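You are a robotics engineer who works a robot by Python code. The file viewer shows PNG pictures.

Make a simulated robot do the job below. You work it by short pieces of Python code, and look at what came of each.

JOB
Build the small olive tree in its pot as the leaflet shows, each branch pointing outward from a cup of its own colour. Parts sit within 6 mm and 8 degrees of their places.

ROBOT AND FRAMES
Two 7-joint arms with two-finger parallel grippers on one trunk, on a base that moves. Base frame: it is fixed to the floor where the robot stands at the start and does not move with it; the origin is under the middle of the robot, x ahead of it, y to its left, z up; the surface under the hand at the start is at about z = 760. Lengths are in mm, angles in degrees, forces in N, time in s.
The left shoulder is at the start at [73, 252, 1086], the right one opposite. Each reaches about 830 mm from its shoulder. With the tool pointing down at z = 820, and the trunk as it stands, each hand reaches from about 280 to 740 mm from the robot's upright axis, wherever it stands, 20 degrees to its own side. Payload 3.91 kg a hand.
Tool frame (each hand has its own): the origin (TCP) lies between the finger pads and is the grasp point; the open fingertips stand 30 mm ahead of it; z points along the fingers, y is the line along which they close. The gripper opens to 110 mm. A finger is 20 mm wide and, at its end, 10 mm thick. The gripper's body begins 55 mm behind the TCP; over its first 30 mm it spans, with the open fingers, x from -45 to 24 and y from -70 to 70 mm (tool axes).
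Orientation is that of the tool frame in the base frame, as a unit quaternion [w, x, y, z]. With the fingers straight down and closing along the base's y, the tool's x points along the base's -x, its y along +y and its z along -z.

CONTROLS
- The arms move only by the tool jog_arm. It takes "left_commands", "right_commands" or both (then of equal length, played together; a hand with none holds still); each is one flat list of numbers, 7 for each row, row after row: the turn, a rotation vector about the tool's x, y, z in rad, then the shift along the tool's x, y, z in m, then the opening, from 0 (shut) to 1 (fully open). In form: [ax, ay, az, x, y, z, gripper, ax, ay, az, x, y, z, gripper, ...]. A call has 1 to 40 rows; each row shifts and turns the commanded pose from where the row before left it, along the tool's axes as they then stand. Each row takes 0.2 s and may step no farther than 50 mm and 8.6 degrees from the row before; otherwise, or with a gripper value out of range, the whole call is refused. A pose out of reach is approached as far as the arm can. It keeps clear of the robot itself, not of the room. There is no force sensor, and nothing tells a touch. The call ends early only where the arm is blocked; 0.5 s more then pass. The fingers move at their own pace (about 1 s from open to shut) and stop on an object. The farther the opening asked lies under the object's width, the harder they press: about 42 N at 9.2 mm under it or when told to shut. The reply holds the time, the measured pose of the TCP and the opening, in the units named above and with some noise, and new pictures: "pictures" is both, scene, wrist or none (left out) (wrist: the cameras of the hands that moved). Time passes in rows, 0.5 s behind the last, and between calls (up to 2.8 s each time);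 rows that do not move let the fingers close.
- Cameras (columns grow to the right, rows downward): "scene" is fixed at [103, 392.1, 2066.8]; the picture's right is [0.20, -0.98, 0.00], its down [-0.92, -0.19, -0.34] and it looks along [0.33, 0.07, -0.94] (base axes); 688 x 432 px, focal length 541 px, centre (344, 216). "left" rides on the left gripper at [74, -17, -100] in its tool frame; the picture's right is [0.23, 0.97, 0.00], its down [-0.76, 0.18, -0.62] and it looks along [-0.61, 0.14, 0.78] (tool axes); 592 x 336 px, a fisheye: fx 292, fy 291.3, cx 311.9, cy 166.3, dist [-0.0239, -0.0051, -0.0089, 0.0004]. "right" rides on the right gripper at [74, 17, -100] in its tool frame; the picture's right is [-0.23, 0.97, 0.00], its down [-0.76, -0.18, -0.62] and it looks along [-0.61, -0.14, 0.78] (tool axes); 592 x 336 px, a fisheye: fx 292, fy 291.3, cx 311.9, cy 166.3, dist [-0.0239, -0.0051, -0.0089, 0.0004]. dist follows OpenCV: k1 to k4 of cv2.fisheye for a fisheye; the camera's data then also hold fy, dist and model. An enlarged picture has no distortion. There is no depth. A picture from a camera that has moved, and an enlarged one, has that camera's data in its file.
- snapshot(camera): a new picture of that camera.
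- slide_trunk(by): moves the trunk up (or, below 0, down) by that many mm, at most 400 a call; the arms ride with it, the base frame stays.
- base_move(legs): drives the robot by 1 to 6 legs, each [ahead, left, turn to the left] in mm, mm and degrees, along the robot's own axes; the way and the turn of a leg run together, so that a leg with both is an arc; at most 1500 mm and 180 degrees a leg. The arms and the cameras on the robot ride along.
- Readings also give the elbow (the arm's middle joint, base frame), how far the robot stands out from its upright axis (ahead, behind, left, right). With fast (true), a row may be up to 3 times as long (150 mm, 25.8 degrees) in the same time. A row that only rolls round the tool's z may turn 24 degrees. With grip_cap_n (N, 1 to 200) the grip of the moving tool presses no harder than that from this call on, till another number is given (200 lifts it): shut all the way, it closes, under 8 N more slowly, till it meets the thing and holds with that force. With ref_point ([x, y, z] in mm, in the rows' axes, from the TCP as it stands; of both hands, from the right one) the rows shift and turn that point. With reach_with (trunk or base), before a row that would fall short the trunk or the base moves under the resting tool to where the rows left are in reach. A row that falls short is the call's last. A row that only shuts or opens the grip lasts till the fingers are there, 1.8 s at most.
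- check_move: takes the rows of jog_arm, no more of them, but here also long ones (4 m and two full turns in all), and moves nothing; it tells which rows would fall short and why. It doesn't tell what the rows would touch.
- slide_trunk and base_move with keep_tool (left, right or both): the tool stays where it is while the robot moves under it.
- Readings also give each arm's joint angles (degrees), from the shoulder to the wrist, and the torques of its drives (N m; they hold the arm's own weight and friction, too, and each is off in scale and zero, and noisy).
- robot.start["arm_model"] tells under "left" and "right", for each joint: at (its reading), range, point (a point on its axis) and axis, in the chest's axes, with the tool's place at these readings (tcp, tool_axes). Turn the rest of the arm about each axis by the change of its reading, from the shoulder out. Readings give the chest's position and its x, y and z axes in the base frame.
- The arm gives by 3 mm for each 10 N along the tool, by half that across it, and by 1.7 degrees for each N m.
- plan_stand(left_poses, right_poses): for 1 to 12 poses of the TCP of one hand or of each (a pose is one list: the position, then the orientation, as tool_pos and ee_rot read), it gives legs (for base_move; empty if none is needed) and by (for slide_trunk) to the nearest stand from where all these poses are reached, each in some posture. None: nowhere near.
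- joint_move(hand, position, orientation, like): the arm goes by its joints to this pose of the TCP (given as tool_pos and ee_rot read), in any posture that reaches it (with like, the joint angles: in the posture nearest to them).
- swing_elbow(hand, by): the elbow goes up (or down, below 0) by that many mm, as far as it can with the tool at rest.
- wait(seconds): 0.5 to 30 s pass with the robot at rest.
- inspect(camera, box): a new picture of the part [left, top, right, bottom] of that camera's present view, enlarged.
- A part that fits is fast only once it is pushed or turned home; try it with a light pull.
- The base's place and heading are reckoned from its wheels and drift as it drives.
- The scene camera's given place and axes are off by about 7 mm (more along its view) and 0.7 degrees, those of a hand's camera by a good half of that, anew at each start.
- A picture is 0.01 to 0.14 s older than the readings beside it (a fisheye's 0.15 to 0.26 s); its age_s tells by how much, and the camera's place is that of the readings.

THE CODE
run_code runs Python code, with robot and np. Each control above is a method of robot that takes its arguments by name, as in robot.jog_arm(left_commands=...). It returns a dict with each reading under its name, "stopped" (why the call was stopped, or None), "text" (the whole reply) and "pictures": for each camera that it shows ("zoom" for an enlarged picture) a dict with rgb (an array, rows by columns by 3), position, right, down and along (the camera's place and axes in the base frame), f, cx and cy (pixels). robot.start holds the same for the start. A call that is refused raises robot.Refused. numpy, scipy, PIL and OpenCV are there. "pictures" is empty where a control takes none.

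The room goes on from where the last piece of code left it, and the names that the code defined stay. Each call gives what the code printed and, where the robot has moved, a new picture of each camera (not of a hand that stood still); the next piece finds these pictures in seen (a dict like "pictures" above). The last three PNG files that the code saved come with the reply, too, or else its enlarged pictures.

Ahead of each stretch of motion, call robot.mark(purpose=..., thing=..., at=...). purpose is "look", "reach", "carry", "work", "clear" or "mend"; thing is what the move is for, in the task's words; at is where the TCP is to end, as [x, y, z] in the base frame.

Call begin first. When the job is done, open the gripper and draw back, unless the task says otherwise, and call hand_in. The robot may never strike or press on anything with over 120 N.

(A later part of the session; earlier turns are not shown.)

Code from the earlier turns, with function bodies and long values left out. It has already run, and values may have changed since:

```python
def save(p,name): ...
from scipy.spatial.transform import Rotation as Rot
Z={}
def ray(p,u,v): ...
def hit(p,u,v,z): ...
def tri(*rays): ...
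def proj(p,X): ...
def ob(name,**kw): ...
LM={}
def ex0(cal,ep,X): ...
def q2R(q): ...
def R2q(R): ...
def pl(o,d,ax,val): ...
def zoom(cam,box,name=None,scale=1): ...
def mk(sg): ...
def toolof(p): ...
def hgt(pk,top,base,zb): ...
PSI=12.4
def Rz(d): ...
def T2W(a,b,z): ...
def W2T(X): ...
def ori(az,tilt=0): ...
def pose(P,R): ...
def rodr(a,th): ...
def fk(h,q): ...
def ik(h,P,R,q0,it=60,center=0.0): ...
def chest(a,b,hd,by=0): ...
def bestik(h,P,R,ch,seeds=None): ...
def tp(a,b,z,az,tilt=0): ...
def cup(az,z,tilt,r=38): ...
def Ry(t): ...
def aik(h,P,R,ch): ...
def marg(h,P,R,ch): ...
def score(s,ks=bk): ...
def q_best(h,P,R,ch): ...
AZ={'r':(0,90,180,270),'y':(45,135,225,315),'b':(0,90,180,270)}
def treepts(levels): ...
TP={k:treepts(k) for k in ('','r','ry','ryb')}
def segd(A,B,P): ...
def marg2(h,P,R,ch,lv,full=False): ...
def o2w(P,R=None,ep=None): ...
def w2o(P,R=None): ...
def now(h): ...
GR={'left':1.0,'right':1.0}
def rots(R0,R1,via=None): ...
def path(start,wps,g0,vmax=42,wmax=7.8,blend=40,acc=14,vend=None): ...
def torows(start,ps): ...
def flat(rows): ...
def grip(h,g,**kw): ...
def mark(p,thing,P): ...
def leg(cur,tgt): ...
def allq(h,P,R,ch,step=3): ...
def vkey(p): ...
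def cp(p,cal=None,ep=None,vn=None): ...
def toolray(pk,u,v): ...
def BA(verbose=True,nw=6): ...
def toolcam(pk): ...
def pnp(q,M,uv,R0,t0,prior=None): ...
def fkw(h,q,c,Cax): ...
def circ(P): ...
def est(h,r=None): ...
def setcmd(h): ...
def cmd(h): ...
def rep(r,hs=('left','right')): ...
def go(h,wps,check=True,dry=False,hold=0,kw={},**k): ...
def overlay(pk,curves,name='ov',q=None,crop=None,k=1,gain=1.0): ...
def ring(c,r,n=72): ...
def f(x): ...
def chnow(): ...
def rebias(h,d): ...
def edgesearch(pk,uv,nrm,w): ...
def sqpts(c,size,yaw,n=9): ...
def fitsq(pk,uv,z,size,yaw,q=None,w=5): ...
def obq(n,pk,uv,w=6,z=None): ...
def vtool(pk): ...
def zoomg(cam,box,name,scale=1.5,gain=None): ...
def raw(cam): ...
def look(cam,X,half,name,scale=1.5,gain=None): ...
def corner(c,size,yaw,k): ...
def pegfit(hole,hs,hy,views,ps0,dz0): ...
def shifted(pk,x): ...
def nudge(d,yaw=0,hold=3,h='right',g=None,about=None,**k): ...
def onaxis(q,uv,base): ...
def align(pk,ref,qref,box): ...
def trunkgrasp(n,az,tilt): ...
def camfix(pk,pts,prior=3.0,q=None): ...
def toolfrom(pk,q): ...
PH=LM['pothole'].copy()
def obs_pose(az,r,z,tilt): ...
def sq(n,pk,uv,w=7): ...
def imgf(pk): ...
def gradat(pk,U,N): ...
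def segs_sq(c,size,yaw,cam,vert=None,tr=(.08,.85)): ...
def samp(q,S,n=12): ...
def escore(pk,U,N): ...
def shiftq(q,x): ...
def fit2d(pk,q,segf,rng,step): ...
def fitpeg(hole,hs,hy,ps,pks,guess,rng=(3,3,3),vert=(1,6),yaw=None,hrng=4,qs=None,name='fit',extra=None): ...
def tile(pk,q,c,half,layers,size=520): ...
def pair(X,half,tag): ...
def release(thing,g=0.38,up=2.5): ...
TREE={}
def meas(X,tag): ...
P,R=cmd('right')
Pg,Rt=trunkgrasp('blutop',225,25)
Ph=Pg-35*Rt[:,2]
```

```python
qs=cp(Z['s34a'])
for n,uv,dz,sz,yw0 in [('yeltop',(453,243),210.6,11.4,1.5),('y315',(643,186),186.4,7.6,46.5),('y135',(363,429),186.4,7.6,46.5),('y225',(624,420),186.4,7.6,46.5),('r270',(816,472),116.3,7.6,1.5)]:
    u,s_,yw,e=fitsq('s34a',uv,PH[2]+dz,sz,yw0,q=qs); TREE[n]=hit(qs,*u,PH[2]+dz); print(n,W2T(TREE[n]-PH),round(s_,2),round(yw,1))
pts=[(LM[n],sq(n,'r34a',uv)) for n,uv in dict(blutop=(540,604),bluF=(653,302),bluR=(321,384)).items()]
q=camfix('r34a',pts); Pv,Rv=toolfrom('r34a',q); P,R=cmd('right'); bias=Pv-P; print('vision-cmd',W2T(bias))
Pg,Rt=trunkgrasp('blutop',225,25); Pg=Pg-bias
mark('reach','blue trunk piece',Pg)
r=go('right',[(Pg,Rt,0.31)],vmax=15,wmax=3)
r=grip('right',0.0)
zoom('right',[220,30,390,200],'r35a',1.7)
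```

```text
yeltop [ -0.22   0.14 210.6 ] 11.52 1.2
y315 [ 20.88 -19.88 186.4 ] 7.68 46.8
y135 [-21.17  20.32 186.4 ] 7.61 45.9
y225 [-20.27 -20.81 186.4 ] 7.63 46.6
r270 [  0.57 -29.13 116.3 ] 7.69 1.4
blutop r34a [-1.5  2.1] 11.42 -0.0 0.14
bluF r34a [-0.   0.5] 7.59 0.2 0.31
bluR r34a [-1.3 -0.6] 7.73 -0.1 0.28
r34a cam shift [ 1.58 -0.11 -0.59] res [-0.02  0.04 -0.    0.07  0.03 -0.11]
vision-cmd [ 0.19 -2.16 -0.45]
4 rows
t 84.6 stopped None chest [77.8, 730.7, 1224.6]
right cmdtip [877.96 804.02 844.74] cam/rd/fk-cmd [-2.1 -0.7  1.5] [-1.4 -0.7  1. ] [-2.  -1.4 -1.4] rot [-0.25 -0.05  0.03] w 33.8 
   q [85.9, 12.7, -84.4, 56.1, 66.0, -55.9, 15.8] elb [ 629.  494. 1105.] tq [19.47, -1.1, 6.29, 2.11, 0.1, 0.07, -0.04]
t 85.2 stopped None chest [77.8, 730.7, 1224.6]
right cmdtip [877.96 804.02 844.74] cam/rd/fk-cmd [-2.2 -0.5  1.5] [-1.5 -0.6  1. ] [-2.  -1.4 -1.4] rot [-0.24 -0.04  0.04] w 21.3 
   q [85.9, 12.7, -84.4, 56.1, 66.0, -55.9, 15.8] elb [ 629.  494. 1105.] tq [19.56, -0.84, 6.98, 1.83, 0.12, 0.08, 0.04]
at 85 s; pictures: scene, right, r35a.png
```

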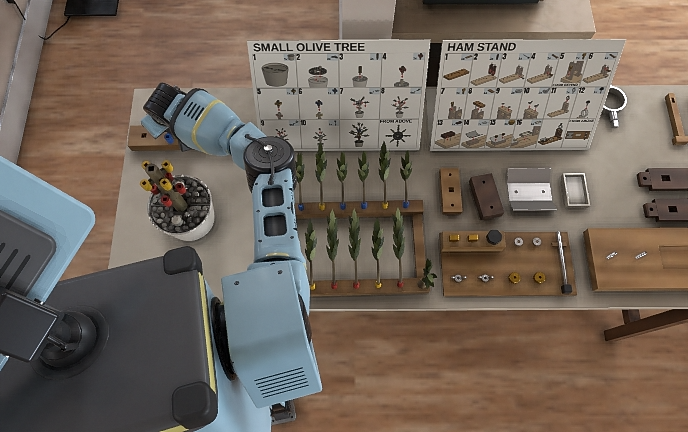

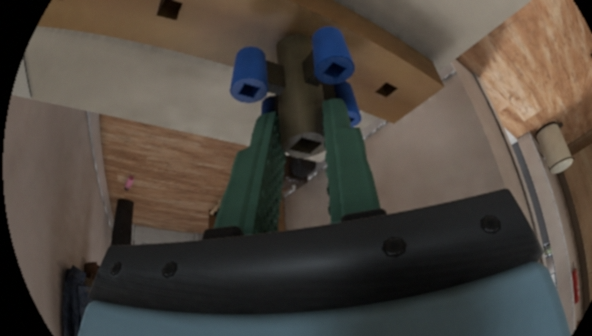

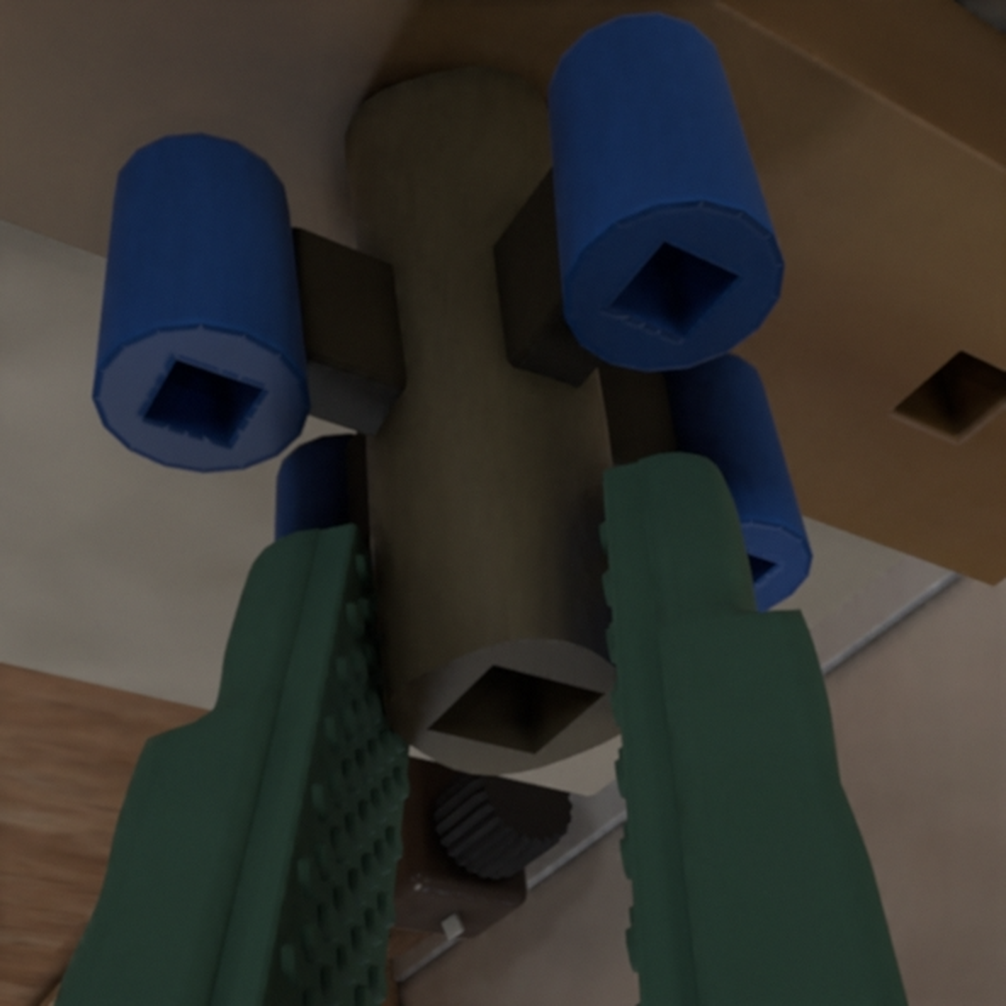

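```python
pts=[(LM[n],sq(n,'r35a',uv)) for n,uv in dict(blutop=(516,710),bluF=(673,290),bluR=(203,403)).items()]
q=camfix('r35a',pts); Pv,Rv=toolfrom('r35a',q); P,R=cmd('right'); print('vision-cmd',W2T(Pv-P))
TOP=Rv.T@(LM['blutop']-Pv); print(TOP)
BIASPOT=T2W(-1.3,-1.0,1.5)
Rn=Rz(1.3)@Rv; Pn=TREE['yeltop']+[0,0,70+24+4.5]-Rn@TOP-BIASPOT
mark('carry','blue trunk piece',Pn-[0,0,29])
r=go('right',[(P+[0,0,30],R,0,12),(P+T2W(-35,-10,260),R,0,80),(Pn+T2W(50,12,26),Rn,0,40),(Pn+[0,0,14],Rn,0,20),(Pn,Rn,0)],hold=3)
x,Q=fitpeg(TREE['yeltop'],11.5,1.3,11.0,meas(TREE['yeltop']+[0,0,6],'36'),(0,0,5),rng=(3.4,3.4,3),hrng=5)
```

```text
blutop r35a [-1.1  1.7] 11.61 0.5 0.17
bluF r35a [0.7 0.4] 7.58 0.4 0.51
bluR r35a [-0.6  0.8] 7.87 0.5 0.63
r35a cam shift [ 3.1  -0.86 -1.12] res [-0.14  0.07  0.07  0.2   0.05 -0.27]
vision-cmd [ 0.87 -1.39  0.43]
[-3.41 -1.54 11.73]
19 rows
t 89.1 stopped None chest [78.0, 730.7, 1224.4]
right cmdtip [ 655.04  748.76 1143.23] cam/rd/fk-cmd [-1.2 -0.5  2.2] [-0.3 -2.   1.3] [-2.1 -2.3 -0.2] rot [ 0.02 -0.18  0.17] w 21.3 
   q [111.5, 32.0, -72.2, 120.6, 83.2, -91.8, 55.8] elb [ 641.  385. 1255.] tq [13.69, 0.38, 7.45, -1.45, -0.22, -0.03, 0.0]
r36 hole shift [-0.18 -0.96] 8.0
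l36 hole shift [-1.98  1.77] 10.2
peg-hole (a,b,z) [-0.45 -0.7   5.75] score 22.5
at 89 s; pictures: scene, right, fit.png
```

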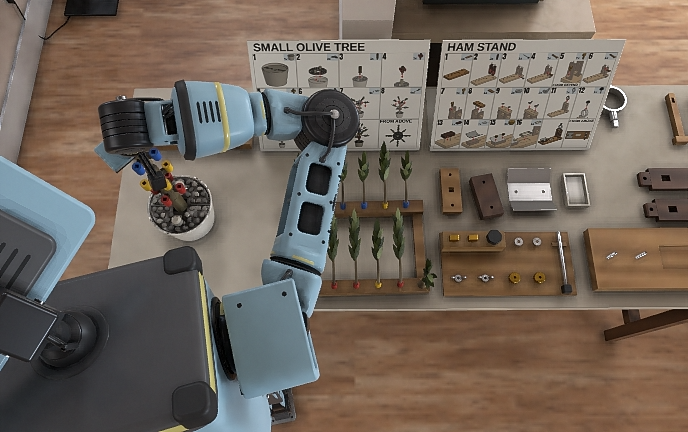

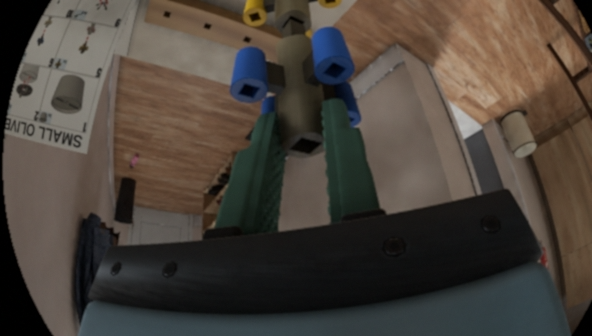

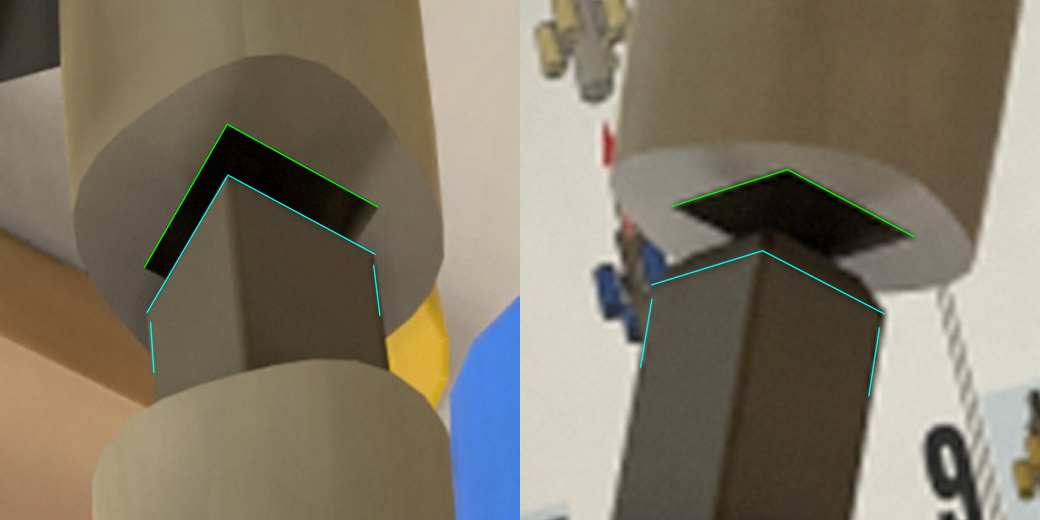

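```python
P,R=cmd('right'); d=T2W(0.45,0.7,0)
r=go('right',[(P+d-[0,0,2],R,0,3),(P+d-[0,0,31],R,0)],check=False,hold=1,vmax=7,wmax=1,acc=4)
pair(TREE['yeltop']+[0,0,3],22,'37')
```

```text
7 rows
t 90.6 stopped None chest [77.6, 730.6, 1224.5]
right cmdtip [ 655.49  749.46 1112.23] cam/rd/fk-cmd [-2.7 -3.3  2.8] [-2.8 -1.2  3.1] [-2.4 -2.7  1.7] rot [ 0.19 -0.23  0.1 ] w 21.3 
   q [108.3, 32.7, -74.2, 122.5, 79.1, -89.9, 56.6] elb [ 642.  388. 1237.] tq [12.21, 0.07, 6.58, -0.74, -0.14, -0.12, -0.03]
at 91 s; pictures: scene, right, pair.png
```

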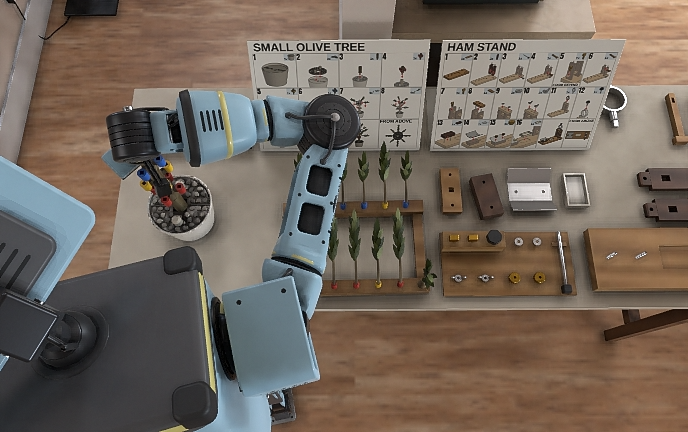

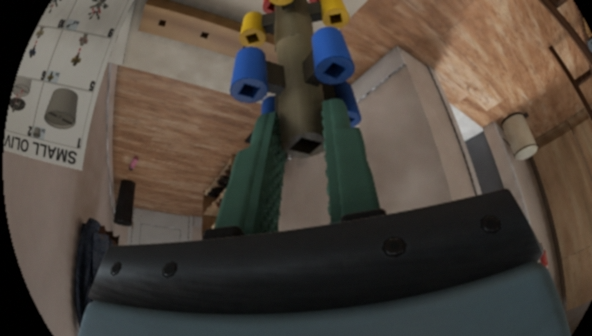

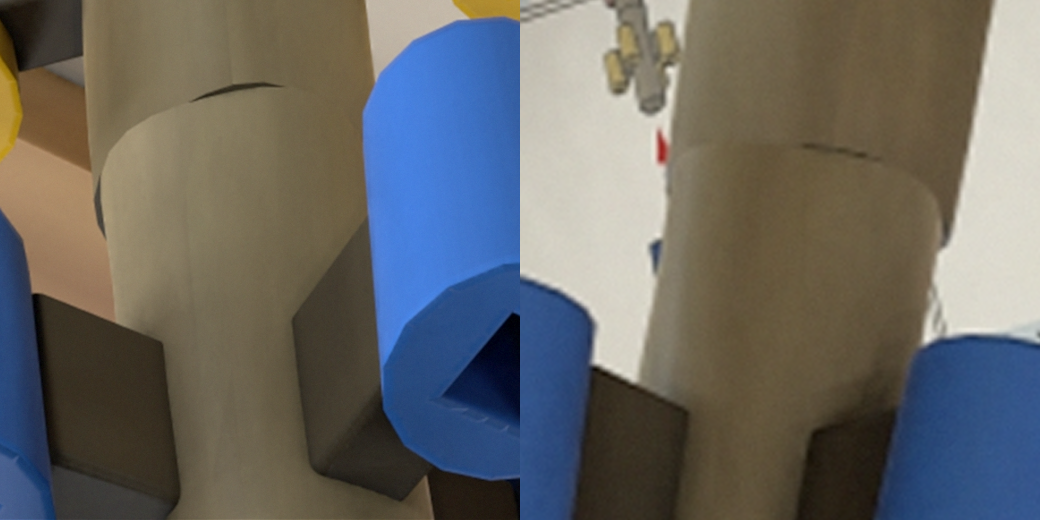

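```python
def ovl_names(): pass
# sleeve tops from two start views
for n,a_,b_ in [('F5',('l0b',733,218),('s5a',517,548)),('F4',('l0b',976,217),('s5a',337,552)),('F6',('l0b',490,218),('s5a',698,544)),('B6',('l1a',157,406),('s0b',619,516)),('B5',('l1a',302,406),('s0b',456,519)),('B4',('l1a',447,406),('s0b',294,523)),('B3',('l1a',594,406),('s0b',132,526)),('B2',('l1a',739,406),('s0a',594,531)),('B1',('l1a',883,406),('s0a',433,535))]:
    X,e=tri(ray(cp(Z[a_[0]]),*a_[1:]),ray(cp(Z[b_[0]]),*b_[1:])); print(n,W2T(X),e)
for n in ('rackBRt','rackBRf','rackBLt'): print(n,W2T(LM[n]))
look('left',T2W(530,470,830),32,'l37a',1.7); look('left',T2W(715,440,840),28,'l37b',1.7)
```

```text
F5 [469.04 275.35 812.72] [0.19, 0.19]
F4 [468.81 327.49 811.54] [0.02, 0.02]
F6 [469.27 223.24 813.55] [0.15, 0.15]
B6 [669.35 199.52 814.03] [0.25, 0.25]
B5 [666.58 252.56 820.41] [0.25, 0.25]
B4 [666.65 304.04 818.66] [0.27, 0.27]
B3 [666.18 356.08 818.83] [0.26, 0.26]
B2 [667.1  408.82 814.31] [0.1, 0.1]
B1 [666.42 460.53 814.58] [0.02, 0.02]
rackBRt [683.19 155.52 794.14]
rackBRf [651.57 155.8  794.1 ]
rackBLt [678.97 505.54 794.16]
at 91 s; pictures: l37a.png, l37b.png
```

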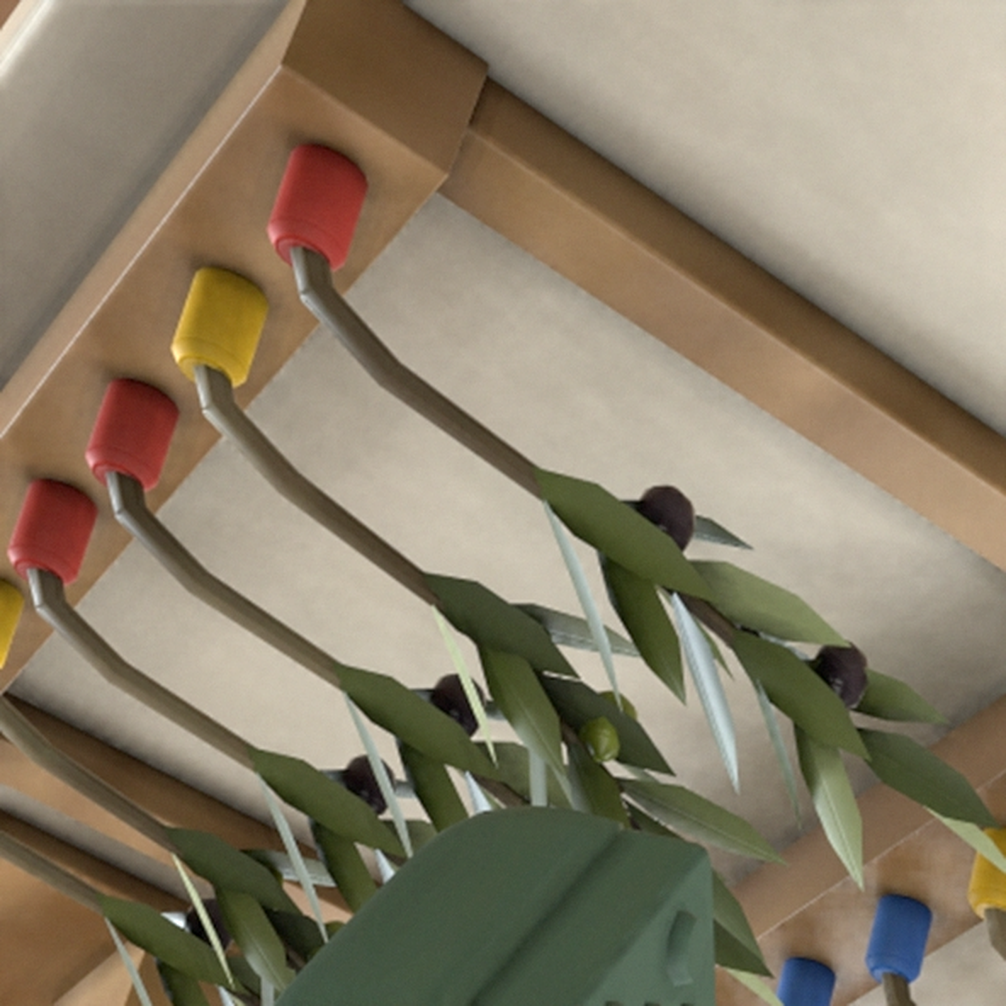

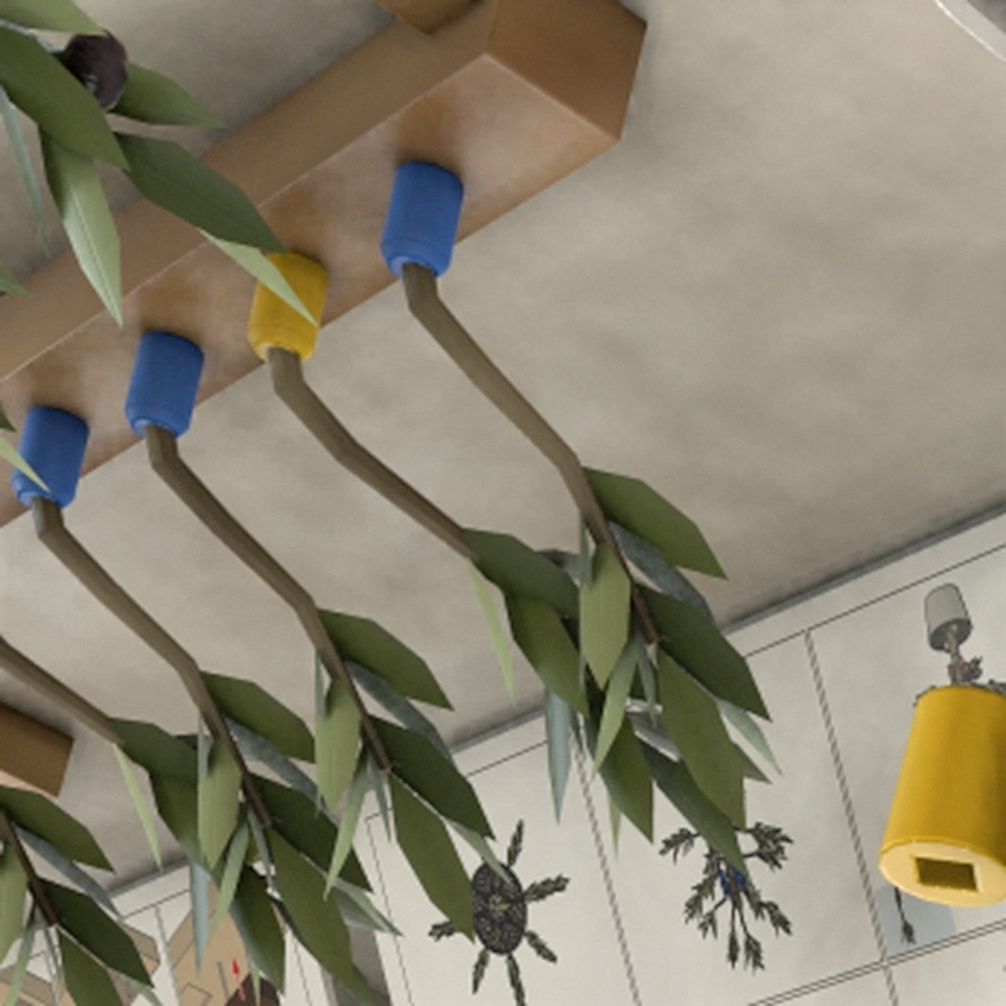

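```python
def onb(q,uv,b):
    o,d=ray(q,*uv); o=W2T(o); d=W2T(d); return o+d*(b-o[1])/d[1]
qa=shiftq(cp(Z['l37a']),[-1.9,2.0]); qb=shiftq(cp(Z['l37b']),[-1.9,2.0])
print('rack corners',W2T(hit(qa,283,64,793.5)),W2T(hit(qa,447,175,793.5)),W2T(hit(qb,485,53,793.5)),W2T(hit(qb,619,138,793.5)))
for nm,q,b,pts in [('red',qa,484,[(333,170),(307,247),(315,293),(390,378),(540,482),(700,610),(737,640),(620,710),(738,792),(863,888),(950,721),(993,822),(665,517)]),
  ('yel',qa,432,[(233,291),(209,363),(216,408),(290,488),(432,590),(495,770),(785,863),(770,975)]),
  ('blu',qb,460.5,[(431,183),(417,262),(424,305),(572,468),(650,640),(600,690),(595,775),(743,830),(780,775),(770,718),(725,577)])]:
    P=np.array([onb(q,uv,b) for uv in pts]); print(nm,P[0],'\n',(P-P[0])[:,[0,2]].round(1).tolist())
```

```text
rack corners [447.08 502.41 793.5 ] [478.52 502.69 793.5 ] [647.72 504.61 793.5 ] [678.8 506.4 793.5]
red [463.9  484.   793.66] 
 [[0.0, 0.0], [0.7, 19.4], [4.6, 27.8], [21.5, 35.5], [52.8, 37.5], [89.6, 43.5], [98.6, 45.1], [80.8, 75.8], [107.9, 78.5], [138.8, 83.7], [147.3, 33.0], [163.0, 50.5], [77.4, 27.8]]
yel [464.36 432.   794.21] 
 [[0.0, 0.0], [0.8, 18.7], [4.8, 27.5], [21.9, 35.1], [53.0, 39.1], [76.0, 71.1], [140.3, 54.6], [144.3, 83.2]]
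blu [665.02 460.5  794.18] 
 [[0.0, 0.0], [1.3, 18.9], [5.1, 27.1], [45.9, 42.6], [72.8, 70.1], [63.8, 87.2], [67.0, 106.0], [105.1, 100.5], [111.5, 83.6], [106.0, 72.1], [87.6, 46.3]]
at 91 s; pictures: none, as the robot has not moved
```

```python
zoomg('left',[200,140,350,260],'l37g',1.7)
zoomg('scene',[90,95,200,205],'s37g',1.5)
```

```text
at 91 s; pictures: l37g.png, s37g.png
```

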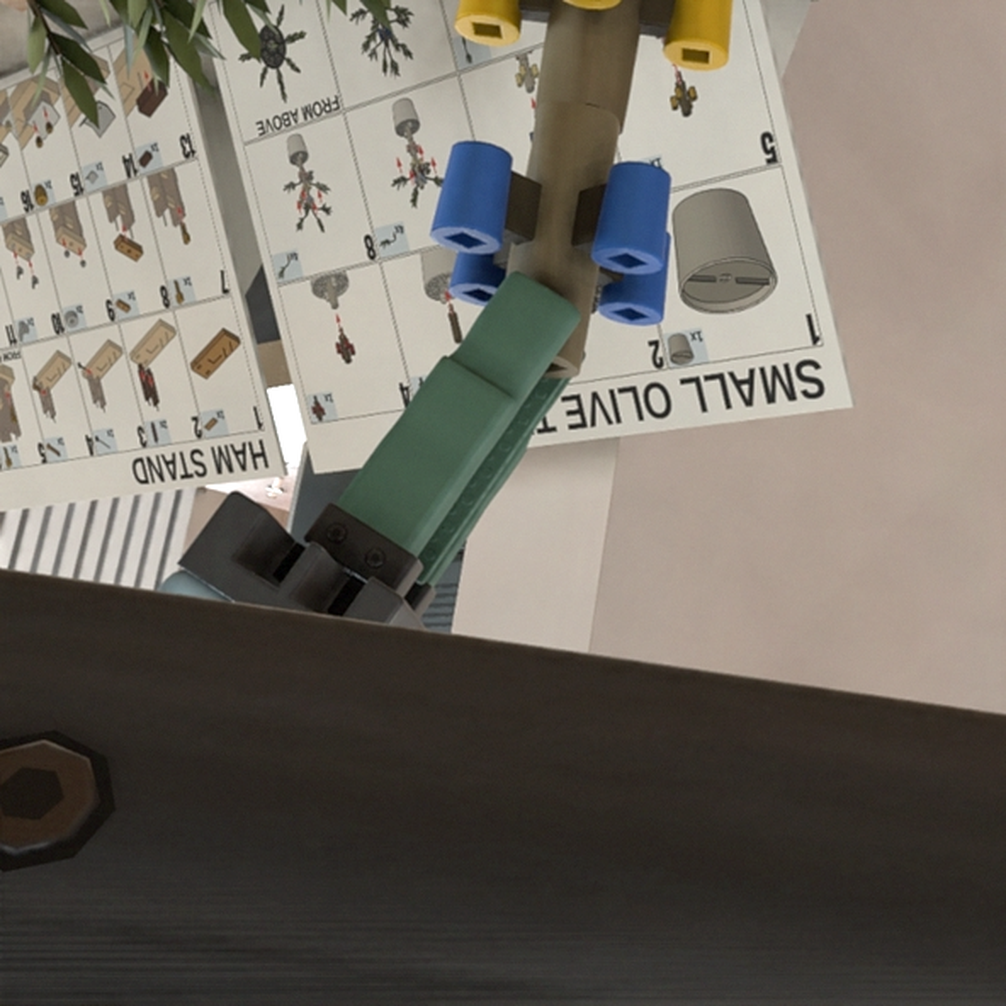

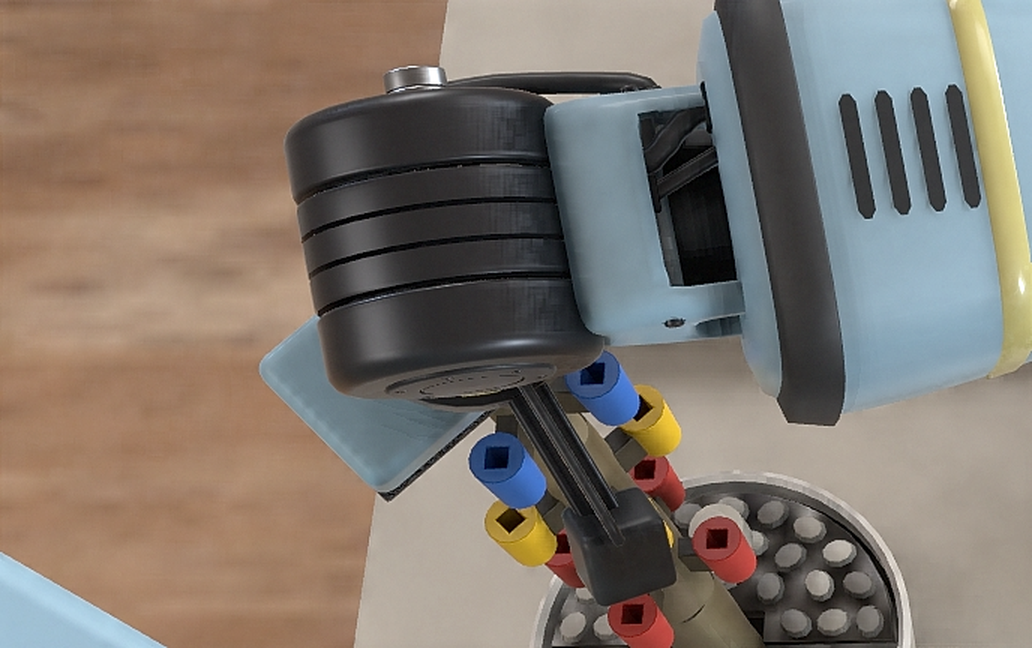

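```python
PA,PB,_=W2T(PH); YAW=1.4
CUPZ={'r':PH[2]+116.3,'y':PH[2]+186.4,'b':PH[2]+256.5}
GRIP={'r':((12,22),30),'y':((12,22),22),'b':((12,24),8)}
def brpose(base,az,l,lift=0,out=0,g=None):
    (cr,cz),tilt=g or GRIP[l]; R=ori(az,tilt); C=np.array(base)+Rz(PSI+az)[:,0]*(cr+out)+[0,0,cz+lift]
    return C-R@np.array([0,-1.5,28.5]),R
def cupw(l,az): return PH*[1,1,0]+Rz(PSI+YAW+az)[:,0]*29.2+[0,0,CUPZ[l]]
SLOT={'F%d'%(i+1):T2W(469,484-52.1*i,794) for i in range(7)}; SLOT.update({'B%d'%(i+1):T2W(667,460.5-52.1*i,794) for i in range(6)})
ch=chnow()
def show(nm,P,R,lv='',n=5):
    s=aik('right',P,R,ch)
    if s is None: print(nm,'unreachable'); return
    Q,El,mg=s; print(nm,'wrist',W2T(P-190*R[:,2]).round())
    for br in (-1,1):
        I=np.where((mg>0)&(np.sign(Q[:,5])==br))[0]
        if len(I)==0: continue
        I=I[np.argsort(El[I,2])]; W=np.tile(P-190*R[:,2],(len(I),1)); cl=segd(El[I],W,TP[lv])-55
        for j in np.unique(np.linspace(0,len(I)-1,n).astype(int)): print('    mg %2d'%mg[I[j]],Q[I[j]].round().astype(int),W2T(El[I[j]]).round().astype(int),'clear %d'%cl[j])
for s_ in ('F1','F6'): show(s_,*brpose(SLOT[s_],0,'r'))
for az in (0,90,180,270): show('r%d'%az,*brpose(cupw('r',az),az+YAW,'r',20))
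```

```text
F1 wrist [ 590.  483. 1005.]
    mg  3 [  18   49  -27  125   70 -112 -116] [406 235 991] clear 211
    mg 18 [  37   62  -53  125   80  -94 -111] [ 462  207 1061] clear 211
    mg 18 [  84   66 -109  125   89  -72 -109] [ 530  216 1149] clear 211
    mg  1 [ -64  128   31  125  100  -50 -111] [ 588  270 1229] clear 211
    mg  0 [ -54  147   12  125  118  -29 -122] [ 625  358 1286] clear 211
    mg  3 [  18   49  -27  125 -110  112   64] [406 235 991] clear 211
    mg 18 [  37   62  -53  125 -100   94   69] [ 462  207 1061] clear 211
    mg 18 [  84   66 -109  125  -91   72   71] [ 530  216 1149] clear 211
    mg  1 [-64 128  31 125 -80  50  69] [ 588  270 1229] clear 211
    mg  0 [-54 147  12 125 -62  29  58] [ 625  358 1286] clear 211
F6 wrist [ 590.  222. 1005.]
    mg  0 [  47   -5   78  108  -64 -114   96] [485 503 934] clear 235
    mg 21 [ 84  -2 111 108 -92 -75  88] [ 614  520 1081] clear 170
    mg  8 [ -57   77   37  108   86  -84 -158] [ 352  133 1180] clear 468
    mg 13 [  10  100  -46  108   99  -64 -159] [ 421  147 1252] clear 468
    mg  0 [-42 133 -28 108 148 -30 171] [ 568  264 1310] clear 450
    mg  0 [ 47  -5  78 108 116 114 -84] [485 503 934] clear 235
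    mg 10 [ -29   61   26  108 -107  104   19] [ 303  153 1095] clear 468
    mg 17 [105  11 129 108  67  49 -86] [ 648  459 1194] clear 237
    mg 35 [-14 107 -30 108 -73  54  19] [ 459  167 1279] clear 468
    mg 17 [-39 130 -28 108 -38  32  -3] [ 557  251 1311] clear 457
r0 wrist [ 802.  745. 1201.]
    mg  1 [  93   15  -69   68  100 -113 -109] [ 642  487 1152] clear 90
    mg 10 [ 101   17  -84   68  112 -104 -112] [ 648  478 1193] clear 98
    mg 20 [ 113   16 -105   68  127  -94 -118] [ 648  482 1247] clear 104
    mg 20 [ 123   11 -124   68  143  -86 -126] [ 638  502 1296] clear 108
    mg  3 [ 131    4 -142   68  161  -81 -136] [ 620  535 1334] clear 108
    mg  1 [ 93  15 -69  68 -80 113  71] [ 642  487 1152] clear 90
    mg 12 [104  17 -89  68 -65 102  67] [ 649  478 1204] clear 100
    mg 22 [ 115   15 -108   68  -50   92   61] [ 646  485 1257] clear 105
    mg 19 [ 124   10 -127   68  -33   85   52] [ 635  508 1305] clear 108
    mg  1 [ 132    2 -145   68  -15   80   42] [ 616  543 1340] clear 108
r90 wrist [ 650.  894. 1201.]
    mg  0 [ 130  -11 -126   75  123  -91  172] [ 587  621 1331] clear 84
    mg  1 [ 132  -12 -129   75  126  -89  170] [ 580  627 1339] clear 88
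    mg  4 [ 135  -15 -135   75  133  -85  167] [ 565  639 1353] clear 94
    mg  4 [ 139  -19 -140   75  139  -82  163] [ 549  652 1364] clear 98
    mg  0 [ 142  -23 -146   75  146  -79  159] [ 532  666 1372] clear 103
    mg  0 [108  -2 -96  75 -87 115   0] [ 625  587 1227] clear 39
    mg 10 [ 117   -4 -108   75  -75  105   -2] [ 617  595 1273] clear 60
    mg 14 [ 126   -8 -120   75  -63   96   -6] [ 599  611 1314] clear 77
    mg  9 [ 134  -14 -132   75  -51   87  -11] [ 573  632 1347] clear 91
    mg  0 [ 142  -23 -146   75  -34   79  -21] [ 532  666 1372] clear 103
r180 wrist [ 501.  741. 1201.]
    mg  2 [  96   18  -84  128   56 -113  115] [ 644  470 1161] clear 94
    mg 16 [ 117   17 -103  128   68  -93  125] [ 644  478 1275] clear 106
    mg 16 [ 137    9 -119  128   76  -72  132] [ 606  510 1377] clear 113
    mg 14 [ 154   -3 -132  128   83  -50  137] [ 536  561 1450] clear 113
    mg  1 [ 168  -19 -142  128   90  -28  139] [ 446  624 1481] clear 113
    mg  2 [  96   18  -84  128 -124  113  -65] [ 644  470 1161] clear 94
    mg 16 [ 117   17 -103  128 -112   93  -55] [ 644  478 1275] clear 106
    mg 16 [ 137    9 -119  128 -104   72  -48] [ 606  510 1377] clear 113
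    mg 14 [ 154   -3 -132  128  -97   50  -43] [ 536  561 1450] clear 113
    mg  1 [ 168  -19 -142  128  -90   28  -41] [ 446  624 1481] clear 113
r270 wrist [ 654.  593. 1201.]
    mg  1 [  52   20  -22  122   63 -113  -19] [539 416 976] clear 115
    mg 22 [ 73  44 -53 122  80 -82  -9] [ 586  312 1093] clear 115
    mg 22 [ 117   50 -106  122   96  -50   -7] [ 601  294 1255] clear 115
    mg 10 [-45 137  53 122 105 -36 -11] [ 596  316 1325] clear 115
    mg  0 [ 149   31 -147  122  130  -20  -29] [ 580  368 1399] clear 115
    mg  1 [  52   20  -22  122 -117  113  161] [539 416 976] clear 115
    mg  3 [  63   37  -41  122 -105   93  169] [ 573  338 1046] clear 115
    mg  0 [-54 133  63 122 -80  43 171] [ 599  302 1291] clear 115
    mg  5 [-42 139  48 122 -71  32 167] [ 594  324 1341] clear 115
    mg  0 [ 149   31 -147  122  -50   20  151] [ 580  368 1399] clear 115
at 91 s; pictures: none, as the robot has not moved
```

```python
def poly(pts,step=5):
    pts=np.array(pts,float); out=[pts[0]]
    for A,B in zip(pts[:-1],pts[1:]):
        n=max(1,int(np.linalg.norm(B-A)/step)); out+=list(A+(B-A)*np.linspace(0,1,n+1)[1:,None])
    return np.array(out)
STEM={'r':[(0,19),(4,28),(21,35.5),(52,37.5),(98,45),(130,50)],'y':[(0,19),(4,27.5),(21,35),(52,39),(80,50),(105,62)],'b':[(0,19),(4.5,27),(45,42.6),(72,70),(80,78)]}
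LEAF={'r':[[(55,38),(80,72)],[(82,43),(107,76)],[(112,48),(138,80)],[(130,50),(170,60)],[(100,45),(147,35)],[(60,38),(105,28)]],
      'y':[[(53,39),(77,68)],[(75,48),(98,84)],[(105,62),(140,82)],[(95,58),(140,55)],[(53,39),(90,38)]],
      'b':[[(47,44),(64,87)],[(60,58),(67,104)],[(72,70),(102,102)],[(72,70),(111,84)],[(48,45),(88,46)]]}
def bmodel(l):
    """rows: r, lateral, z, radius, is_leaf"""
    if l=='t':
        S=[(0,0,z,11-z*0.15,0) for z in range(0,29,4)]+[(0,0,z,4,0) for z in range(30,110,5)]+[(0,0,z,8,0) for z in range(-24,0,4)]
        return np.array(S+[(0,0,z,12+(z-70)*0.25,1) for z in range(72,130,6)],float)
    S=[(r,0,z,3.3,0) for r,z in poly(STEM[l],4)]+[(0,0,z,6.8,0) for z in (6,10,14)]+[(0,0,z,4.9,0) for z in (-13,-8,-3)]
    for lf in LEAF[l]:
        P=poly(lf,6)
        for i,(r,z) in enumerate(P):
            t=i/(len(P)-1); S+=[(r,s*13*t,z,2+4*np.sin(np.pi*t),1) for s in (-1,1)]
    return np.array(S,float)
BM={l:bmodel(l) for l in 'rybt'}
def placed(l,base,az): M=BM[l]; return np.c_[np.array(base)+M[:,:3]@Rz(PSI+az).T,M[:,3:]]
def treemodel():
    S=[(0,0,z,(14.5 if z<70 else 13 if z<140 else 12 if z<210 else 11)) for z in np.arange(0,272,5)]+[(7*np.cos(t),7*np.sin(t),276.5,4.2) for t in np.arange(0,6.28,.6)]
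    for l in 'ryb':
        for az in AZ[l]:
            e=Rz(PSI+YAW+az)[:,0]; zt=CUPZ[l]-PH[2]
            for z in (-21,-15,-9,-3):
                S+=[(29.2*e[0]+6.2*np.cos(t),29.2*e[1]+6.2*np.sin(t),zt+z,3) for t in np.arange(0,6.28,.6)]
            S+=[(17*e[0],17*e[1],zt+z,5) for z in (-16,-8)]
    S+=[(73*np.cos(t),73*np.sin(t),z,5) for t in np.arange(0,6.28,.15) for z in (8,-15,-40,-65)]
    S=np.array(S); S[:,:3]+=PH; return np.c_[S,np.zeros(len(S))]
TM=treemodel()
def boxd(P,lo,hi):
    d=np.maximum(np.array(lo)-P,P-np.array(hi)); return np.linalg.norm(np.maximum(d,0),axis=1)+np.minimum(d.max(1),0)
BUMPY=[70]
def handd(P,R,S,w,fingers=True):
    X=(S[:,:3]-P)@R; A=X.copy(); A[:,1]=np.abs(A[:,1]+1.5)
    D={'body':boxd(X,(-24,-70,-125),(24,70,-55)),'bump':boxd(X,(-45,-BUMPY[0],-110),(-24,BUMPY[0],-55)),
       'wrist':np.minimum(np.linalg.norm(X-[0,0,-190],axis=1)-72,np.linalg.norm(X-[0,0,-135],axis=1)-50),
       'cam':np.minimum(np.linalg.norm(X-[82,19,-110],axis=1)-20,np.linalg.norm(X-[60,14,-125],axis=1)-14)}
    if fingers: D['fing']=np.minimum(np.minimum(boxd(A,(-10,w/2,0),(10,w/2+10,28.5)),boxd(A,(-10,w/2,-45),(10,w/2+15,0))),boxd(A,(-13,w/2,-57),(13,w/2+17,-45)))
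    out={}
    for k,d in D.items():
        d=d-S[:,3]
        for lf in (0,1):
            m=S[:,4]==lf
            if m.any(): out[k+('L' if lf else '')]=d[m].min()
    return out
def brpose(base,az,g,lift=0,out=0):
    (cr,cz),tilt,inner=g; R=ori(az+180,-tilt) if inner else ori(az,tilt)
    C=np.array(base)+Rz(PSI+az)[:,0]*(cr+out)+[0,0,cz+lift]
    return C-R@np.array([0,-1.5,28.5]),R
def fmt(d,lim=30): return ' '.join('%s:%d'%(k,v) for k,v in d.items() if v<lim)
for l,az,gs in (('r',0,[((12,22),30,0),((20,26),24,1),((16,24),26,1),((24,27),22,1)]),('y',45,[((12,22),22,0),((12,22),18,1),((14,24),14,1),((14,24),10,1)]),('b',0,[((12,24),8,0),((12,24),0,1),((10,24),-8,1),((10,24),-15,1)])):
    for g in gs:
        base=cupw(l,az); own=placed(l,base,az+YAW); P,R=brpose(base,az+YAW,g); Pl,_=brpose(base,az+YAW,g,22)
        nb=np.vstack([placed(l,cupw(l,a2),a2+YAW) for a2 in AZ[l] if a2!=az])
        rk=np.vstack([placed(k,base+s*52*Rz(PSI+az)[:,1],az) for k in ('ry' if l=='r' else 'yb') for s in (-1,1)])
        print(l,g,'\n   tree',fmt(handd(P,R,TM,16)),'| lifted',fmt(handd(Pl,R,TM,4)),'| own',fmt(handd(P,R,own,16,False)),'| nb',fmt(handd(P,R,nb,16)),'| rack',fmt(handd(P,R,rk,20)))
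look('left',PH+[0,0,150],40,'l37t',1.5)
```

```text
r ((12, 22), 30, 0) 
   tree body:26 bump:6 fing:13 | lifted body:24 bump:5 fing:5 | own bodyL:9 camL:4 | nb fing:29 | rack body:27 bodyL:9 camL:9 fing:23 fingL:20
r ((20, 26), 24, 1) 
   tree body:23 cam:15 fing:17 | lifted body:23 fing:12 | own bodyL:18 bumpL:11 | nb  | rack bodyL:18 bump:20 bumpL:0 fing:24 fingL:22
r ((16, 24), 26, 1) 
   tree body:23 cam:15 fing:14 | lifted body:22 fing:8 | own bodyL:15 bumpL:9 | nb  | rack bodyL:15 bump:17 bumpL:-3 fing:24 fingL:23
r ((24, 27), 22, 1) 
   tree body:24 cam:14 fing:19 | lifted body:24 fing:15 | own bodyL:21 bumpL:13 | nb  | rack bodyL:19 bump:23 bumpL:1 fing:25 fingL:20
y ((12, 22), 22, 0) 
   tree fing:10 | lifted fing:5 | own bodyL:23 camL:16 | nb fing:29 | rack body:14 bodyL:-7 wristL:27 camL:21 fing:23 fingL:12
y ((12, 22), 18, 1) 
   tree fing:9 | lifted fing:5 | own bodyL:28 bumpL:12 | nb fing:28 | rack body:20 bodyL:-1 bump:6 bumpL:-9 wristL:29 fing:24 fingL:16
y ((14, 24), 14, 1) 
   tree fing:9 | lifted fing:6 | own bumpL:19 | nb  | rack body:26 bodyL:3 bump:12 bumpL:-9 fing:25 fingL:20
y ((14, 24), 10, 1) 
   tree body:29 fing:7 | lifted fing:6 | own bumpL:25 | nb  | rack bodyL:9 bump:17 bumpL:-6 fing:26 fingL:24
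b ((12, 24), 8, 0) 
   tree fing:21 | lifted  | own bodyL:15 camL:27 | nb bodyL:28 bumpL:24 fing:28 | rack bodyL:14 fing:26 fingL:28
b ((12, 24), 0, 1) 
   tree fing:21 | lifted  | own bodyL:27 bumpL:8 | nb bodyL:22 fing:27 | rack bodyL:26 bumpL:7 fing:26
b ((10, 24), -8, 1) 
   tree fing:19 | lifted fing:29 | own bumpL:23 | nb bodyL:20 fing:25 | rack bumpL:22 fing:26
b ((10, 24), -15, 1) 
   tree fing:19 | lifted fing:28 | own  | nb bodyL:19 camL:17 fing:25 | rack fing:26
at 91 s; pictures: l37t.png
```

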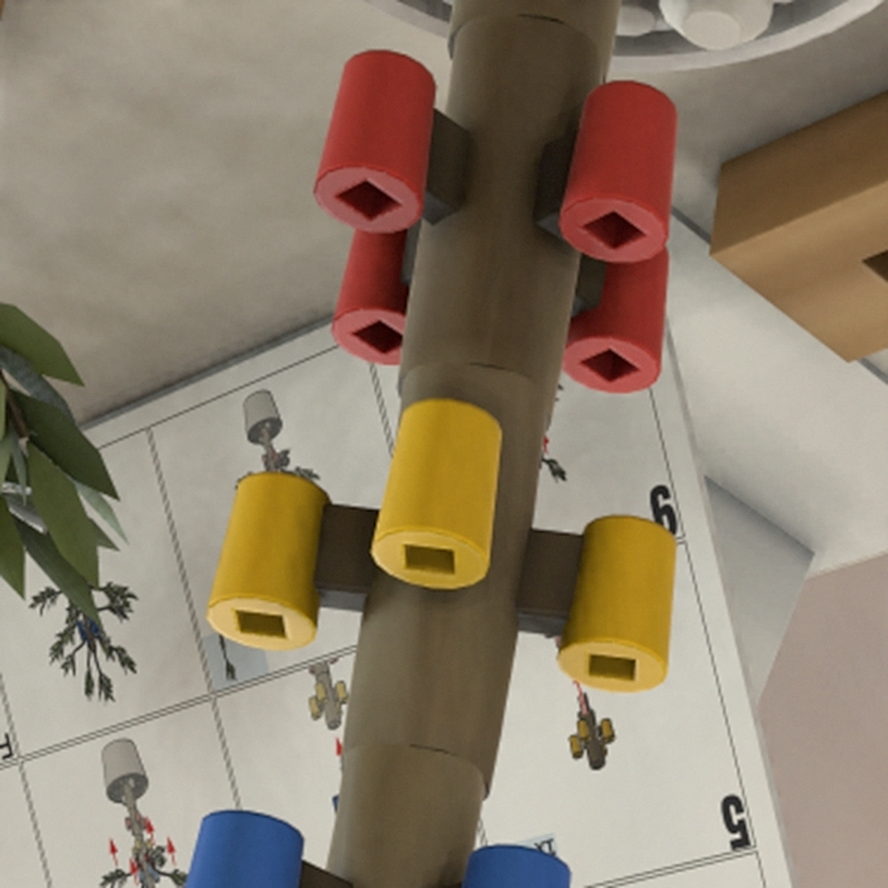

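```python
BUMPY[0]=30
GRIP={'r':((20,26),24,1),'y':((14,24),10,1),'b':((10,24),-8,1)}
def show(nm,P,R,lv='',n=4,brs=(-1,)):
    s=aik('right',P,R,ch)
    if s is None: print(nm,'unreachable'); return
    Q,El,mg=s; print(nm,'wrist',W2T(P-190*R[:,2]).round())
    for br in brs:
        I=np.where((mg>0)&(np.sign(Q[:,5])==br)&(Q[:,2]<0)&(Q[:,0]>0))[0]
        if len(I)==0: print('    none'); continue
        I=I[np.argsort(El[I,2])]; W=np.tile(P-190*R[:,2],(len(I),1)); cl=segd(El[I],W,TP[lv])-55
        for j in np.unique(np.linspace(0,len(I)-1,n).astype(int)): print('    mg %2d'%mg[I[j]],Q[I[j]].round().astype(int),W2T(El[I[j]]).round().astype(int),'clear %d'%cl[j])
for s_,l in (('F1','r'),('F4','r'),('F6','r'),('F2','y'),('F5','y'),('B1','b'),('B6','b')): show(s_,*brpose(SLOT[s_],0,GRIP[l]),lv={'r':'r','y':'ry','b':'ryb'}[l],n=3)
for l in 'ryb':
    for az in AZ[l]: show('%s%d'%(l,az),*brpose(cupw(l,az),az+YAW,GRIP[l],20),lv={'r':'r','y':'ry','b':'ryb'}[l])
```

```text
F1 wrist [ 578.  486. 1020.]
    mg  1 [  15   47  -23  129   64 -113   63] [394 241 982] clear 37
    mg 15 [ 52  67 -70 129  78 -85  73] [ 484  202 1097] clear 37
    mg  0 [ 116   55 -146  129   90  -52   77] [ 578  257 1227] clear 37
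F4 wrist [ 578.  329. 1020.]
    mg 20 [ 70  91 -96 124  85 -71  45] [ 413  144 1203] clear 171
F6 wrist [ 578.  225. 1020.]
    mg  0 [ 138  115 -147  112   76  -93   21] [ 303  140 1132] clear 271
    mg 31 [  89  101 -114  112   88  -73   24] [ 360  132 1218] clear 271
    mg 31 [  1 106 -42 112 101 -52  23] [ 435  158 1285] clear 271
F2 wrist [ 521.  433. 1033.]
    mg  4 [  3  72 -25 140  58 -85  68] [ 392  161 1099] clear 113
    mg  4 [ 33  80 -59 140  60 -75  74] [ 433  159 1144] clear 113
    mg  4 [ 109   77 -141  140   62  -62   82] [ 487  176 1201] clear 113
F5 wrist [ 521.  277. 1033.]
    mg  0 [ 157  146 -145  128   49 -110   13] [218 231 999] clear 240
    mg  8 [ 120  115 -139  128   67  -75   34] [ 283  134 1167] clear 240
    mg 15 [  4 110 -49 128  75 -36  50] [ 432  162 1305] clear 240
B1 wrist [ 647.  462. 1034.]
    mg  4 [  18   24   -1  119   24 -110   26] [388 341 916] clear 26
    mg 25 [ 38  61 -43 119  51 -84  60] [ 469  211 1061] clear 26
    mg  1 [ 121   57 -145  119   63  -48   85] [ 570  248 1243] clear 26
B6 wrist [ 647.  201. 1034.]
    mg 13 [ 118   96 -134   99   79  -51   22] [ 392  138 1196] clear 287
    mg 44 [ 46  94 -67  99  83 -45  24] [ 409  142 1222] clear 287
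    mg 44 [  5  98 -31  99  88 -39  24] [ 428  149 1246] clear 287
r0 wrist [ 790.  748. 1216.]
    mg  0 [  91   14  -64   72   92 -114   72] [ 640  487 1146] clear 69
    mg 17 [107  18 -92  72 114 -98  68] [ 649  474 1223] clear 101
    mg 27 [ 123   13 -120   72  136  -84   59] [ 638  492 1299] clear 108
    mg  2 [ 135    3 -144   72  161  -75   44] [ 610  540 1355] clear 110
r90 wrist [ 647.  881. 1216.]
    mg  2 [ 107    0  -92   78   92 -112    1] [ 630  573 1223] clear 44
    mg 17 [ 122   -3 -111   78  109  -97   -2] [ 617  585 1295] clear 73
    mg 13 [ 134  -10 -128   78  127  -83   -9] [ 581  613 1354] clear 94
    mg  2 [ 145  -20 -145   78  148  -73  -21] [ 530  654 1389] clear 106
r180 wrist [ 514.  738. 1216.]
    mg  1 [  93   19  -79  127   61 -113  -68] [ 642  465 1151] clear 81
    mg 16 [ 122   18 -105  127   76  -86  -57] [ 639  469 1301] clear 108
    mg 16 [ 148    6 -126  127   87  -57  -52] [ 572  519 1425] clear 110
    mg  0 [ 170  -16 -143  127  105  -24  -57] [ 446  611 1488] clear 110
r270 wrist [ 657.  605. 1216.]
    mg  1 [  58   24  -29  121   66 -113  166] [ 564  400 1005] clear 40
    mg  1 [  67   35  -42  121   75 -100  171] [ 585  351 1056] clear 70
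    mg  3 [ 139   40 -130  121  109  -39  168] [ 595  333 1348] clear 112
    mg  1 [ 150   30 -145  121  127  -27  156] [ 578  375 1406] clear 112
y45 wrist [ 707.  803. 1299.]
    mg  1 [ 105   11  -73   81   92 -114   40] [ 646  512 1217] clear 105
    mg 19 [122  12 -99  81 112 -95  36] [ 635  503 1306] clear 130
    mg 23 [ 139    6 -123   81  133  -80   26] [ 599  527 1384] clear 141
    mg  1 [ 151   -7 -145   81  159  -69    9] [ 544  578 1433] clear 142
y135 wrist [ 592.  798. 1299.]
    mg  2 [ 106   12  -75  104   87 -113  -32] [ 647  504 1223] clear 107
    mg 28 [ 130   13 -102  104  106  -87  -35] [ 622  495 1348] clear 138
    mg 17 [ 153    3 -126  104  128  -64  -47] [ 549  531 1448] clear 141
    mg  0 [ 169  -15 -146  104  161  -48  -72] [ 451  602 1491] clear 141
y225 wrist [ 597.  683. 1299.]
    mg  1 [  91   26  -58  121   81 -113 -125] [ 639  416 1151] clear 97
    mg 22 [ 121   34  -91  121   96  -85 -124] [ 630  377 1291] clear 136
    mg 19 [ 150   26 -123  121  113  -57 -132] [ 573  401 1422] clear 140
    mg  0 [ 170    7 -147  121  145  -34 -157] [ 486  482 1505] clear 140
y315 wrist [ 712.  688. 1299.]
    mg  1 [  91   25  -55   99   88 -114  129] [ 641  426 1153] clear 96
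    mg 23 [113  32 -85  99 105 -92 126] [ 640  392 1254] clear 127
    mg 31 [ 136   28 -116   99  124  -72  117] [ 613  402 1358] clear 142
    mg  2 [ 155   13 -144   99  153  -55   96] [ 558  466 1448] clear 142
b0 wrist [ 661.  745. 1371.]
    mg  2 [ 110   19  -68   97   88 -112   89] [ 648  461 1250] clear 38
    mg 23 [131  22 -95  97 105 -91  86] [ 621  439 1350] clear 91
    mg 18 [ 151   16 -122   97  125  -71   77] [ 567  459 1439] clear 126
    mg  0 [ 168    0 -147   97  155  -55   56] [ 486  525 1499] clear 137
b90 wrist [ 650.  752. 1371.]
    mg  1 [ 102   14  -57   97   89 -114    4] [ 648  489 1209] clear 7
    mg 25 [125  21 -87  97 108 -89   1] [ 633  448 1322] clear 77
    mg 21 [ 149   16 -117   97  131  -68  -12] [ 575  458 1429] clear 125
    mg  0 [ 166    2 -142   97  164  -54  -36] [ 494  517 1496] clear 138
b180 wrist [ 643.  742. 1371.]
    mg  0 [ 107   19  -64  100  104 -115  -80] [ 649  464 1235] clear 30
    mg 21 [128  23 -91 100 119 -94 -89] [ 626  435 1338] clear 87
    mg 20 [ 150   18 -117  100  138  -77 -103] [ 572  448 1432] clear 124
    mg  2 [ 166    5 -140  100  162  -65 -123] [ 499  499 1495] clear 140
b270 wrist [ 654.  735. 1371.]
    mg  0 [ 144   21 -111   99  123  -88  171] [ 590  435 1406] clear 114
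    mg  6 [ 152   17 -122   99  131  -80  166] [ 563  448 1442] clear 125
    mg  8 [ 162   10 -135   99  143  -72  156] [ 523  477 1480] clear 134
    mg  0 [ 169    1 -147   99  157  -65  145] [ 481  516 1504] clear 138
at 91 s; pictures: none, as the robot has not moved
```

```python
from scipy.spatial import cKDTree
RACK={'F1':'r','F2':'y','F3':'r','F4':'r','F5':'y','F6':'r','F7':'t','B1':'b','B2':'y','B3':'b','B4':'b','B5':'y','B6':'b'}
ONTREE=[]
def railpts():
    S=[np.r_[T2W(a,b,786),8,0] for a0 in (469,667) for a in (a0-8,a0+8) for b in np.arange(160,505,10)]
    S+=[np.r_[T2W(838+(z-762)*0.65+6,b,z),6,0] for z in np.arange(770,1015,15) for b in np.arange(-330,580,15)]
    return np.array(S)
RAIL=railpts()
def env(skip=()):
    S=[TM,RAIL]+[placed(l,SLOT[s],0) for s,l in RACK.items() if s not in skip]+[placed(l,cupw(l,az),az+YAW) for l,az in ONTREE if (l,az) not in skip]
    return np.vstack(S)
def chk(wps,held=None,skip=(),lim=14,start=None,**k):
    s=start or cmd('right'); ps=path(s,wps,GR['right'],**k); S=env(skip); out=[]
    Pl,Rl=cmd('left'); LH=np.array([np.r_[Pl+Rl@[0,y,z],18,0] for y in (-60,60) for z in (15,-15,-45)]+[np.r_[Pl+Rl@[0,y,-90],45,0] for y in (-40,0,40)])
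    S=np.vstack([S,LH]); prev=s
    for i,(P,R,g) in enumerate(ps):
        best={}
        for t in (.34,.67,1):
            Pm=prev[0]+t*(P-prev[0]); Rm=prev[1]@Rot.from_rotvec(t*rots(prev[1],R)).as_matrix()
            d=handd(Pm,Rm,S,max(g*110,4))
            if held is not None:
                H=held[:,:3]@Rm.T+Pm; near=S[np.linalg.norm(S[:,:3]-H.mean(0),axis=1)<260]
                if len(near):
                    D=np.linalg.norm(H[:,None]-near[None,:,:3],axis=2)-held[:,3:4]-near[None,:,3]; lf=(held[:,4:5]+near[None,:,4])>0
                    d['held']=D[~lf].min() if (~lf).any() else 99; d['heldL']=D[lf].min()
            for kk,v in d.items(): best[kk]=min(best.get(kk,999),v)
        prev=(P,R); f=fmt(best,lim)
        if f: out.append('%d[%s]'%(i,f))
    print(len(ps),'rows; near:',' '.join(out))
    if start is None: print(robot.check_move(right_commands=flat(torows(s,ps)[:40]))['text'])
GR['right']=0.31
P,R=cmd('right'); Pg,Rg_=brpose(SLOT['F1'],0,GRIP['r']); Ph=Pg-38*Rg_[:,2]
W1=[(P-22*R[:,2]+[0,0,22],R,0.31,20),(T2W(590,600,1160),ori(203,3),0.26,70),(Ph+T2W(18,10,90),Rg_,0.2,50),(Ph,Rg_,0.2)]
chk(W1); GR['right']=0
```

```text
16 rows; near: 0[fing:5] 1[fing:6]
every row is in reach
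at 91 s; pictures: scene
```

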